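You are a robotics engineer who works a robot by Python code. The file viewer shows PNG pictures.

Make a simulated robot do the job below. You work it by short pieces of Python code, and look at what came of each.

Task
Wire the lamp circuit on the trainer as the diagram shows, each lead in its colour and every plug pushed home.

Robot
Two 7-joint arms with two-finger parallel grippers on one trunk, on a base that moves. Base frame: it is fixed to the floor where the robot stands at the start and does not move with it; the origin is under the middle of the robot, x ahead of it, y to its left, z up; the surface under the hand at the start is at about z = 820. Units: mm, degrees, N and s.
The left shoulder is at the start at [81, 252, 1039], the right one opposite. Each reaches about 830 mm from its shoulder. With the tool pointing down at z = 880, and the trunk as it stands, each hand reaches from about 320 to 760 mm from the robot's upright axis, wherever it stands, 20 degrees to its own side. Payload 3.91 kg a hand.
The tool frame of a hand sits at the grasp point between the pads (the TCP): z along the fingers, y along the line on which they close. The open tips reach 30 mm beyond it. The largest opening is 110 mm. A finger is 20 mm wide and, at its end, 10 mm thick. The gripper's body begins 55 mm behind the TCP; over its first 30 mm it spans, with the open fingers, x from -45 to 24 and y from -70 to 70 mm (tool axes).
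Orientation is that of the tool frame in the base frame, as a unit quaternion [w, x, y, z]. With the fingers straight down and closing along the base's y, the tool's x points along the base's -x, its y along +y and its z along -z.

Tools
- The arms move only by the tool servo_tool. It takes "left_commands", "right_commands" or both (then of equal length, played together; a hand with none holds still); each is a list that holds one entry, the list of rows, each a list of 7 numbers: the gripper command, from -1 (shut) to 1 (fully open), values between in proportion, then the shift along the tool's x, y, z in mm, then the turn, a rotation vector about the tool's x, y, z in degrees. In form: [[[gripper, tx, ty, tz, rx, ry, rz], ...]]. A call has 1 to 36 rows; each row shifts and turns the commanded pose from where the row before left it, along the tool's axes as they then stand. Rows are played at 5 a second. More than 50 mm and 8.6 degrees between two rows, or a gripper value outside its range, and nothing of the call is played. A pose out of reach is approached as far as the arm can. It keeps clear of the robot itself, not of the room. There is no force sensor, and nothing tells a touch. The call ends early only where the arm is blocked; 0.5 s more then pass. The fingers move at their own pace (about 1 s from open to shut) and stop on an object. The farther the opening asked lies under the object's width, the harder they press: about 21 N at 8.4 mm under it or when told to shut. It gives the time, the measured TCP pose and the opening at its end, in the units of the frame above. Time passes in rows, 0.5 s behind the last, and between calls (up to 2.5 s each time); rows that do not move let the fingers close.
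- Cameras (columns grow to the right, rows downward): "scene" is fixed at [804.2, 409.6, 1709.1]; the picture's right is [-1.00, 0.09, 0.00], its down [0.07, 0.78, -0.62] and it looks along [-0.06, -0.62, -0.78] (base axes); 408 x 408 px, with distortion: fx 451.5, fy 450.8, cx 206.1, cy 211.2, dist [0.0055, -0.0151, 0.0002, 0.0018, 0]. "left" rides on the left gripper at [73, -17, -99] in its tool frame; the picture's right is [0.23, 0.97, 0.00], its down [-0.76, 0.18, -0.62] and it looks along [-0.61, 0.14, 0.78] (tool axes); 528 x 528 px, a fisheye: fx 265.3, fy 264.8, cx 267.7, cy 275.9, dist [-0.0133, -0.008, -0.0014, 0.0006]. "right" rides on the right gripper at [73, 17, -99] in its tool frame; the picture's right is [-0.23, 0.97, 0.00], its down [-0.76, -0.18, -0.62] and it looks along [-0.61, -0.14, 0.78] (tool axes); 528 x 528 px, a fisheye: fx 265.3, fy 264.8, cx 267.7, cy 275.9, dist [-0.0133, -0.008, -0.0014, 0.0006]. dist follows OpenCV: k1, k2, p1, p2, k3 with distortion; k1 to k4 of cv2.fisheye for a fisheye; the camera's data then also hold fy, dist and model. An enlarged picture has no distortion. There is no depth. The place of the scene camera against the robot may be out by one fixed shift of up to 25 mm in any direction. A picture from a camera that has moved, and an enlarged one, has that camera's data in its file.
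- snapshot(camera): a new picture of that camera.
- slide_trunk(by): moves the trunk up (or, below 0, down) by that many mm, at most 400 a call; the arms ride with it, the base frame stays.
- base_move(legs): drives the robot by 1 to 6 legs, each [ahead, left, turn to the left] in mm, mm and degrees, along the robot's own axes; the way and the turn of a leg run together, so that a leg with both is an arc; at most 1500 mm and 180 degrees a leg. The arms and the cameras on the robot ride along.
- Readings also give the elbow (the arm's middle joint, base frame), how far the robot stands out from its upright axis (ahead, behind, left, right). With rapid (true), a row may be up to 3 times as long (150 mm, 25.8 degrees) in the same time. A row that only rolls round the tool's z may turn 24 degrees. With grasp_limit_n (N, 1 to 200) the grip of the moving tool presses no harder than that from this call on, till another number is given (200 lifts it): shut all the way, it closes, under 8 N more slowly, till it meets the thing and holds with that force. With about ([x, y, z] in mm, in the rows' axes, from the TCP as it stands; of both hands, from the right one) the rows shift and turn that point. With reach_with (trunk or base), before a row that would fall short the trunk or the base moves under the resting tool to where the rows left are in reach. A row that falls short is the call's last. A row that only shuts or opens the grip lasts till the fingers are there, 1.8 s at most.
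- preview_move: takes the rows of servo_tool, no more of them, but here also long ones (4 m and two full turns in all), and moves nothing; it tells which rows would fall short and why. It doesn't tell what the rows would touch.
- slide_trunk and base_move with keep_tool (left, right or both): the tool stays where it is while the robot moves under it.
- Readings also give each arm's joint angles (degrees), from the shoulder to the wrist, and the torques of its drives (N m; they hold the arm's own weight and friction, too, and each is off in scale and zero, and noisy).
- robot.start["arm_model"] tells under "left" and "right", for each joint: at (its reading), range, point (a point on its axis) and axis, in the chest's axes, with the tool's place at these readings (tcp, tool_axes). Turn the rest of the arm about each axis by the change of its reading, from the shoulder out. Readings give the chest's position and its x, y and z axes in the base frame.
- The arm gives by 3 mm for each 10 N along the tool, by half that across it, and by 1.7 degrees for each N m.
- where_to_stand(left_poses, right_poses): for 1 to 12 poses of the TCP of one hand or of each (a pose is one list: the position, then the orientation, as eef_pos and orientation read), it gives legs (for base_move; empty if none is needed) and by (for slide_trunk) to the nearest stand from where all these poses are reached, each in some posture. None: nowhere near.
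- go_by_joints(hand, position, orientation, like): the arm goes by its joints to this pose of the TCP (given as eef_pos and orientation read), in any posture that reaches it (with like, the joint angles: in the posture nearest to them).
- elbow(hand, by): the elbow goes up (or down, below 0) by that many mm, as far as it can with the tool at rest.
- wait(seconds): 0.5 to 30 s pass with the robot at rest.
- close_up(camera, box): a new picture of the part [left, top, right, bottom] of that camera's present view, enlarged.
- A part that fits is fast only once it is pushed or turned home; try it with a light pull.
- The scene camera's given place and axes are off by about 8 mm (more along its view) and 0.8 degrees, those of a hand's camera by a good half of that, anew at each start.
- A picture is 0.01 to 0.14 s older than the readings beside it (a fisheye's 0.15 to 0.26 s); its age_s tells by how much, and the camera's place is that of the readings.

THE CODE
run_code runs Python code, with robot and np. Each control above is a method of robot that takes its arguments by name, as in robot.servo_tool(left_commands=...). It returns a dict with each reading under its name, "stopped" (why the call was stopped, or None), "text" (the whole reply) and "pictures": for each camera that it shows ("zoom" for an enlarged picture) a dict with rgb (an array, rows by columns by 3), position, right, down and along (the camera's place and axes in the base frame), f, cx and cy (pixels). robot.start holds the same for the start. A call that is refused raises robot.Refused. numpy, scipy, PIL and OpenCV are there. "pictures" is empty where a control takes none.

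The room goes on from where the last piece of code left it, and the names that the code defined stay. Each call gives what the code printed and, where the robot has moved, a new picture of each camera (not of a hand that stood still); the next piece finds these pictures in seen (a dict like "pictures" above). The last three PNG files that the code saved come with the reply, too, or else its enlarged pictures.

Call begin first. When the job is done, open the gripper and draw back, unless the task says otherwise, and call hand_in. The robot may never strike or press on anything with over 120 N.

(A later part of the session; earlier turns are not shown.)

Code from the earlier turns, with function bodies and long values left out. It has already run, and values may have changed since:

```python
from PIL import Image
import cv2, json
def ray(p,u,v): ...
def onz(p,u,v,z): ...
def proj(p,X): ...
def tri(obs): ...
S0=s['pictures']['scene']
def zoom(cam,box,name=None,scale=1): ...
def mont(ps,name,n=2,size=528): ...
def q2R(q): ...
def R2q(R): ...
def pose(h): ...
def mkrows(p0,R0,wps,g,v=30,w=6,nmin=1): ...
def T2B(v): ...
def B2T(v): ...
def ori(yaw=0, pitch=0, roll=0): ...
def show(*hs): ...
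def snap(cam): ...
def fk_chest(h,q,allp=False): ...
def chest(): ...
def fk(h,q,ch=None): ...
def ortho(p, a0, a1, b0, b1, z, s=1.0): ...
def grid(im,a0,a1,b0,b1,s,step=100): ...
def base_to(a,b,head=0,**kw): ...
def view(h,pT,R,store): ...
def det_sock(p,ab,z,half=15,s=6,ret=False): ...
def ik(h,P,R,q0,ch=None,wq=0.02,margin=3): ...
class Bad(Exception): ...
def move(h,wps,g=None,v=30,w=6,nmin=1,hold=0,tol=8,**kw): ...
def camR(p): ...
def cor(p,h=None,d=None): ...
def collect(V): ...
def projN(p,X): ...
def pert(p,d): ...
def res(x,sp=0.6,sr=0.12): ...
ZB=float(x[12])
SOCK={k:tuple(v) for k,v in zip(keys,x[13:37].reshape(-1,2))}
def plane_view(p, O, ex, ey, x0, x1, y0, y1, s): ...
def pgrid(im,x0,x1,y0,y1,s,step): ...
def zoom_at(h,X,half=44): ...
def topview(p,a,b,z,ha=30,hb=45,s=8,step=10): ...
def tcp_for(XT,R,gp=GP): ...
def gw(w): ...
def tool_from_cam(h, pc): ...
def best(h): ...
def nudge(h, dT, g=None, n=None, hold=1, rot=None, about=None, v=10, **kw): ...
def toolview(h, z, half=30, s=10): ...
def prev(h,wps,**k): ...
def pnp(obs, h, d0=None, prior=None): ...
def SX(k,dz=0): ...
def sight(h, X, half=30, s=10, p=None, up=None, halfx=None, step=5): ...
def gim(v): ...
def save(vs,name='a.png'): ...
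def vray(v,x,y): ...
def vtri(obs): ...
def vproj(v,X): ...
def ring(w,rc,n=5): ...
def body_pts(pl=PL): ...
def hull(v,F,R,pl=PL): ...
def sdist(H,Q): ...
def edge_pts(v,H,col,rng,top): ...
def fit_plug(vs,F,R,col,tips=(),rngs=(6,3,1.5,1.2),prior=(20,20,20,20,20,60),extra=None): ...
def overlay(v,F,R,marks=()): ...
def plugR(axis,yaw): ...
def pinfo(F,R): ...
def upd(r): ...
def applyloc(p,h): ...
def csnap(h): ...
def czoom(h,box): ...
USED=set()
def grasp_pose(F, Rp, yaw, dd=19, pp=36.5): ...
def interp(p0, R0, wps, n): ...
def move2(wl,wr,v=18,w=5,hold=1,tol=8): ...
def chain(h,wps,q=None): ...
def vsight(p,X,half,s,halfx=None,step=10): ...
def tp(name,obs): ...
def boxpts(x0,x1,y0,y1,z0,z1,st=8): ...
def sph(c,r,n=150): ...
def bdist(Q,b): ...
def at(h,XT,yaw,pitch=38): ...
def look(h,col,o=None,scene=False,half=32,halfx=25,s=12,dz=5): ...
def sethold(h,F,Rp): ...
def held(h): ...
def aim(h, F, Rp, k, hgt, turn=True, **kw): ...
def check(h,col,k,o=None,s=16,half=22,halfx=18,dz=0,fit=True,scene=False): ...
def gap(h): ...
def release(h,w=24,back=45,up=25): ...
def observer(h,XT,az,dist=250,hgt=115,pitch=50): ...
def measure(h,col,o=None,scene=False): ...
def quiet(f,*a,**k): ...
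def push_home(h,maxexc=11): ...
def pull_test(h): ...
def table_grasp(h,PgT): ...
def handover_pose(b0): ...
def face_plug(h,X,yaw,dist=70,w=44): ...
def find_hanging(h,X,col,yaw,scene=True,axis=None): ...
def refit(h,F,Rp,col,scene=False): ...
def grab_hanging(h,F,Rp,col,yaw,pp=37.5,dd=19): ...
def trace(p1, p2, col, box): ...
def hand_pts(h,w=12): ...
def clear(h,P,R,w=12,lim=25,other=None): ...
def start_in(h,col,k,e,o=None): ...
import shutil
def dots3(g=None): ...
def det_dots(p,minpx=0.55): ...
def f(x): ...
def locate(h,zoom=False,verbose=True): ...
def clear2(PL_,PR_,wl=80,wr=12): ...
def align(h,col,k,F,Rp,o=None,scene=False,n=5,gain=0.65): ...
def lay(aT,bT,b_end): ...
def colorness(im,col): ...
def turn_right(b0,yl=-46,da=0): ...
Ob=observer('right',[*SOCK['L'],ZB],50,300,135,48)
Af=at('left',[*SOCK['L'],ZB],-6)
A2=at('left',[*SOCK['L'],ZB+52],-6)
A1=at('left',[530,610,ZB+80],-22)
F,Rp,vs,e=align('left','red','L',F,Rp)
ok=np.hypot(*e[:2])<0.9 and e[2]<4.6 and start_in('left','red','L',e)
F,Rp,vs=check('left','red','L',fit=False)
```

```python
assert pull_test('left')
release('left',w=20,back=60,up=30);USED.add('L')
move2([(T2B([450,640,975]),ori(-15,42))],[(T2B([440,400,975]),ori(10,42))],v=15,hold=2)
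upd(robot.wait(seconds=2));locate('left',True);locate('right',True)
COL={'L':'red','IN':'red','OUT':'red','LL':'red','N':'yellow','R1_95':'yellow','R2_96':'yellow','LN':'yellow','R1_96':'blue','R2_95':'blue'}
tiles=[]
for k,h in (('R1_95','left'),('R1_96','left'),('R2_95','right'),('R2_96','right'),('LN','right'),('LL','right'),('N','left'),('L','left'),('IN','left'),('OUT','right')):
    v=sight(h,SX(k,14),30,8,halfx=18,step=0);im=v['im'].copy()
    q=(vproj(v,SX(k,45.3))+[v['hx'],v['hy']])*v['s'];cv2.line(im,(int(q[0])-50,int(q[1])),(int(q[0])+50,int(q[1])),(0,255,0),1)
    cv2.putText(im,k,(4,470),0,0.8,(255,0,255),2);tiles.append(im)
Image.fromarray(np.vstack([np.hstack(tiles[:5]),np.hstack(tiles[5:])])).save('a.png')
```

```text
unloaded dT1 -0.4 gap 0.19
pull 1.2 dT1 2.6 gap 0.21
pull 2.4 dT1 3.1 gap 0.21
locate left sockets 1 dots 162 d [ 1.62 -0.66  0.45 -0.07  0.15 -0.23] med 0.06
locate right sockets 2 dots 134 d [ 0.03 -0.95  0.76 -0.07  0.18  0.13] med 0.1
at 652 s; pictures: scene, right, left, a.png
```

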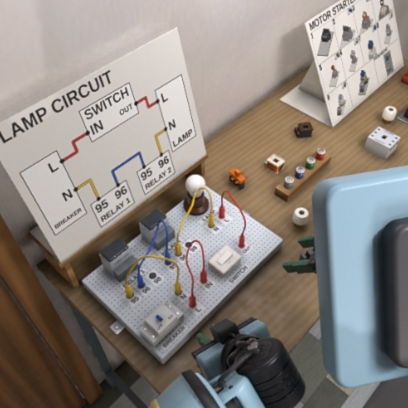

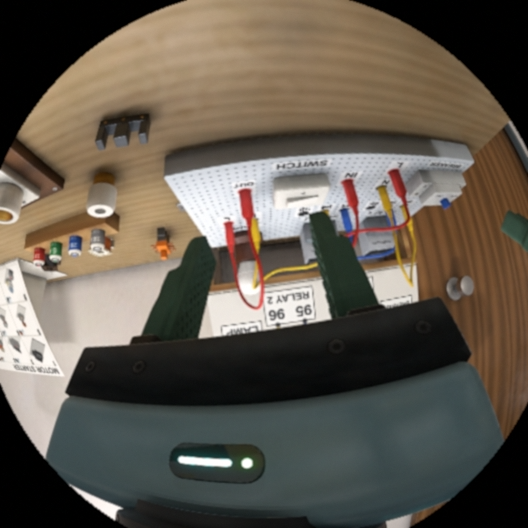

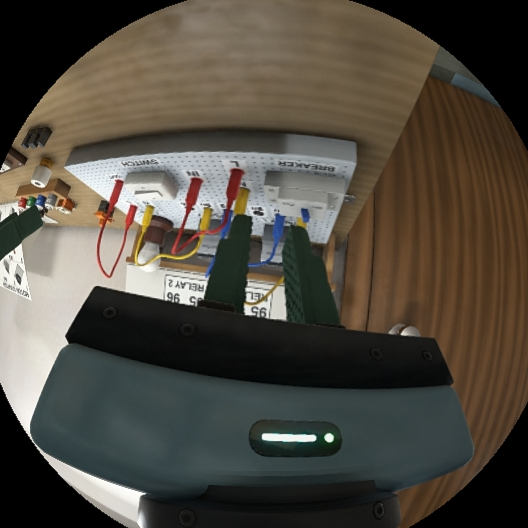

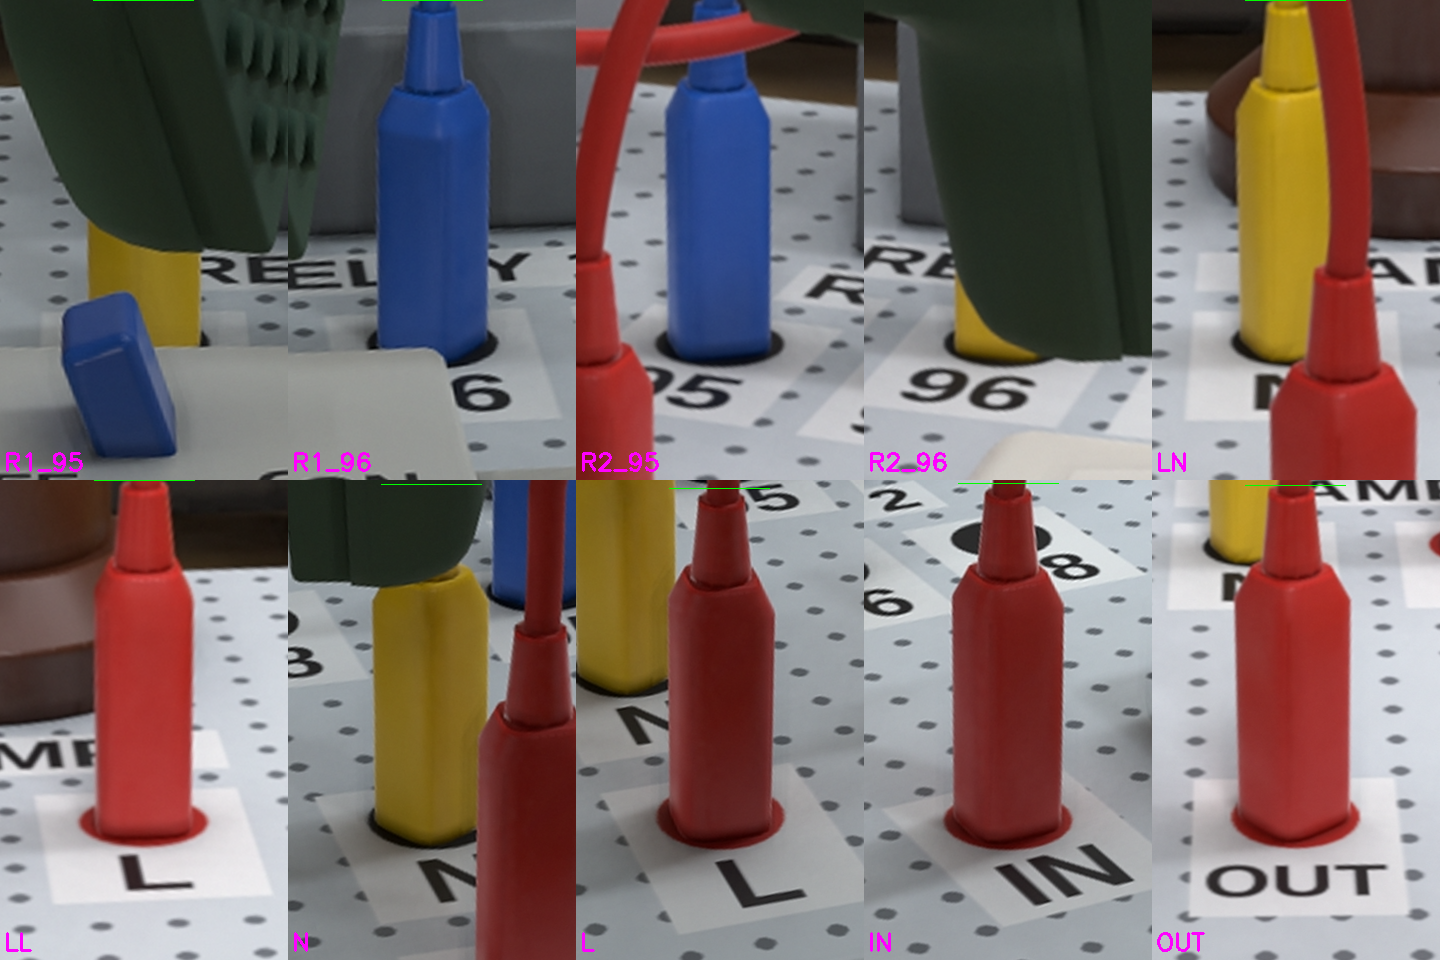

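```python
move2([(T2B([520,770,1000]),ori(-45,42))],[(T2B([440,350,1030]),ori(10,42))],v=18,hold=1)
nudge('left',[0,0,0],g=1,hold=4);nudge('right',[0,0,0],g=1,hold=4)
locate('left',True,False);locate('right',True,False);tiles=[]
for k,h in (('R1_95','left'),('R1_96','left'),('R2_96','left'),('R2_96','right'),('LN','right')):
    v=sight(h,SX(k,14),30,8,halfx=18,step=0);im=v['im'].copy();cv2.putText(im,k,(4,470),0,0.8,(255,0,255),2);tiles.append(im)
Image.fromarray(np.hstack(tiles)).save('a.png')
move2([(T2B([430,830,1080]),ori(-20,25))],[(T2B([430,290,1080]),ori(20,25))],v=20,hold=1)
base_to(-200,558);upd(robot.wait(seconds=3));show()
S1=snap('scene');d=np.abs(S1['rgb'].astype(float)*S0['rgb'].mean()/S1['rgb'].mean()-S0['rgb']).max(-1)
Image.fromarray(cv2.resize(np.hstack([S0['rgb'],S1['rgb'],np.dstack([np.clip(d*3,0,255).astype(np.uint8)]*3)]),None,fx=1.3,fy=1.3,interpolation=cv2.INTER_CUBIC)).save('b.png')
mont([zoom('scene',[0,20,220,240]),zoom('scene',[105,170,275,340])],'c.png',size=750)
```

```text
left pT [ 238.68  827.15 1081.5 ] z [ 0.4  -0.15 -0.91] x [-0.85  0.32 -0.42] w 110.1 q [145  65 -70 124 104 -98  43] elb [  42. 1096. 1100.]
right pT [ 231.79  289.71 1077.8 ] z [ 0.39  0.15 -0.91] x [-0.85 -0.31 -0.42] w 110.1 q [ 154   64  -80  124  -74   94 -138] elb [  26.   16. 1119.]
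t 664.5 baseT [-203.32  557.15] -0.9 trunk [-293.0, 221.0] out [477.0, 317.0, 614.0, 608.0] chestT [-132.76  557.95 1042.3 ]
at 665 s; pictures: scene, right, left, a.png, b.png, c.png
```

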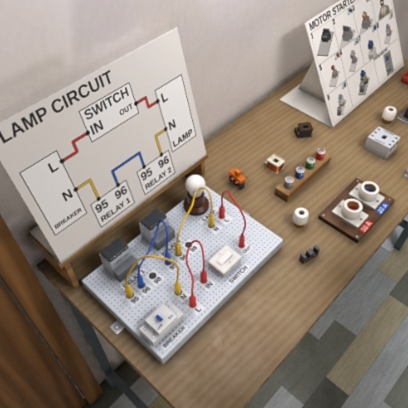

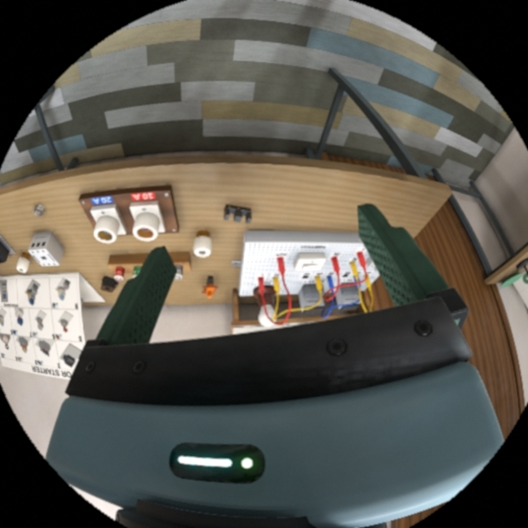

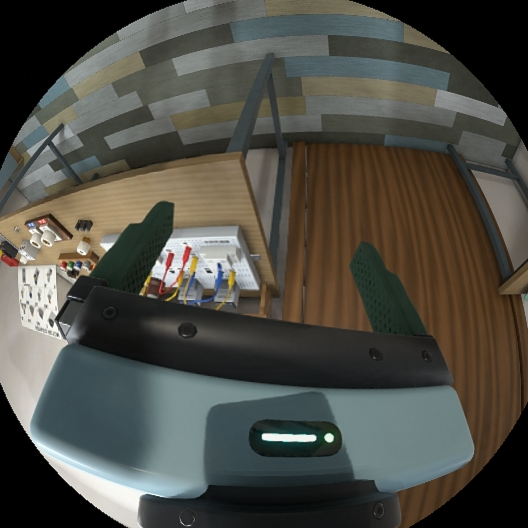

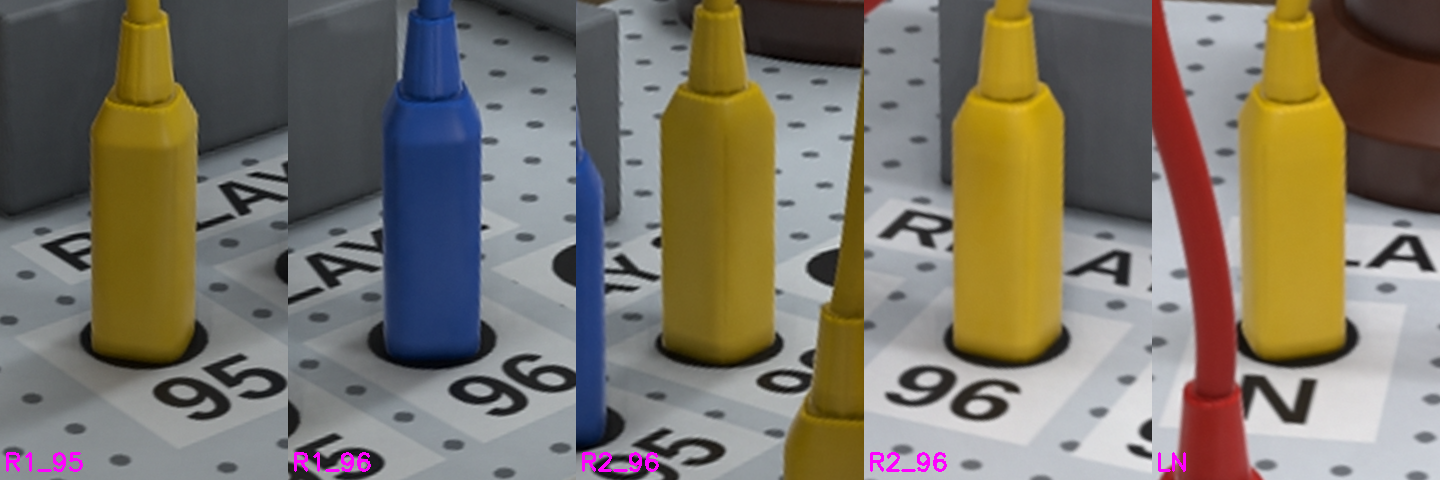

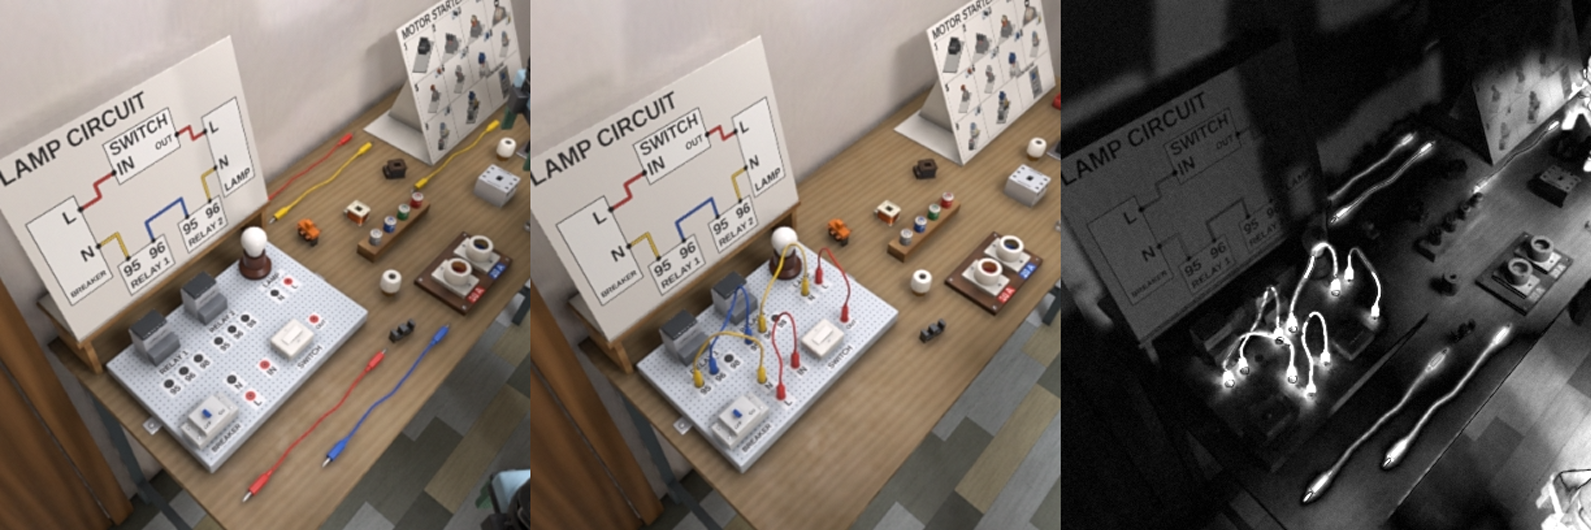

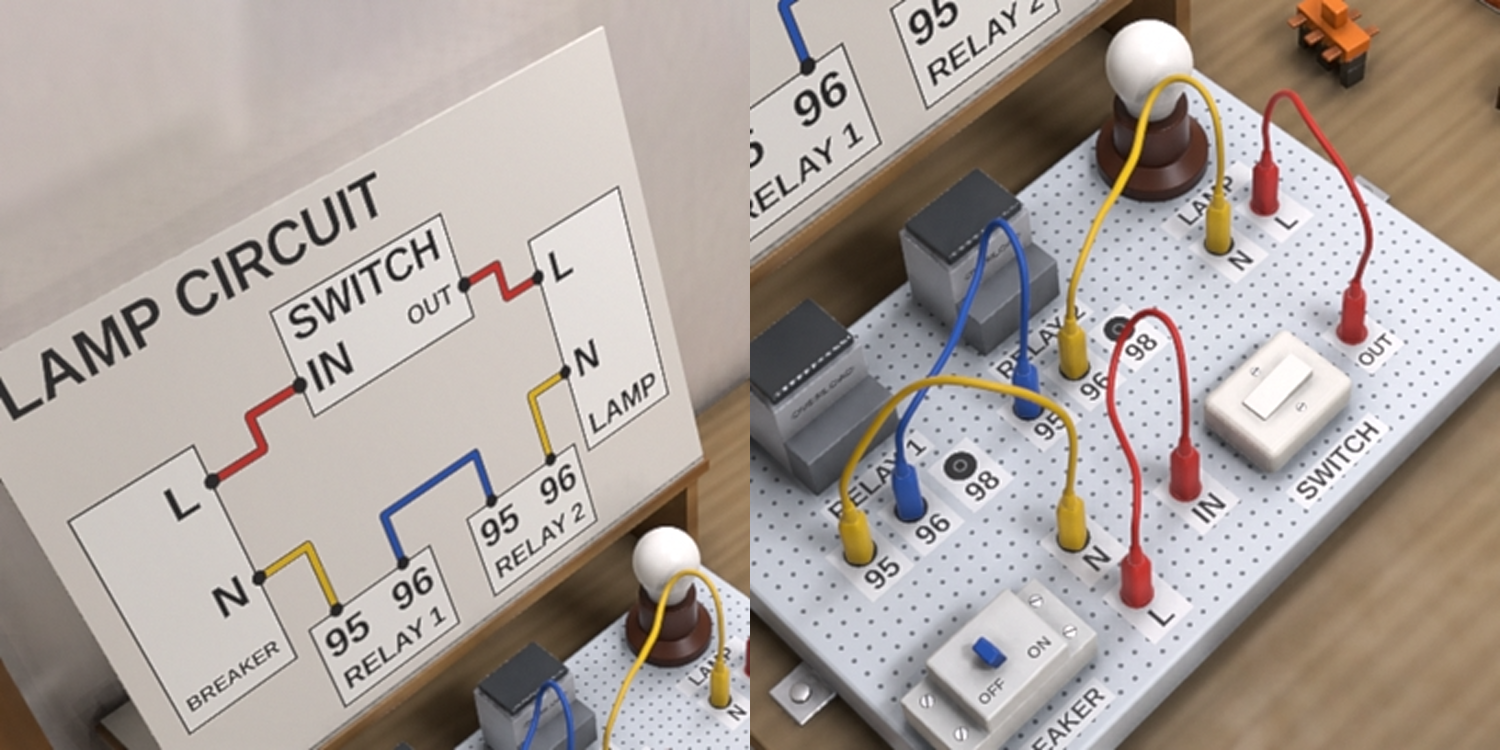

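Request:
hand_in()

```text
Handed in.
```

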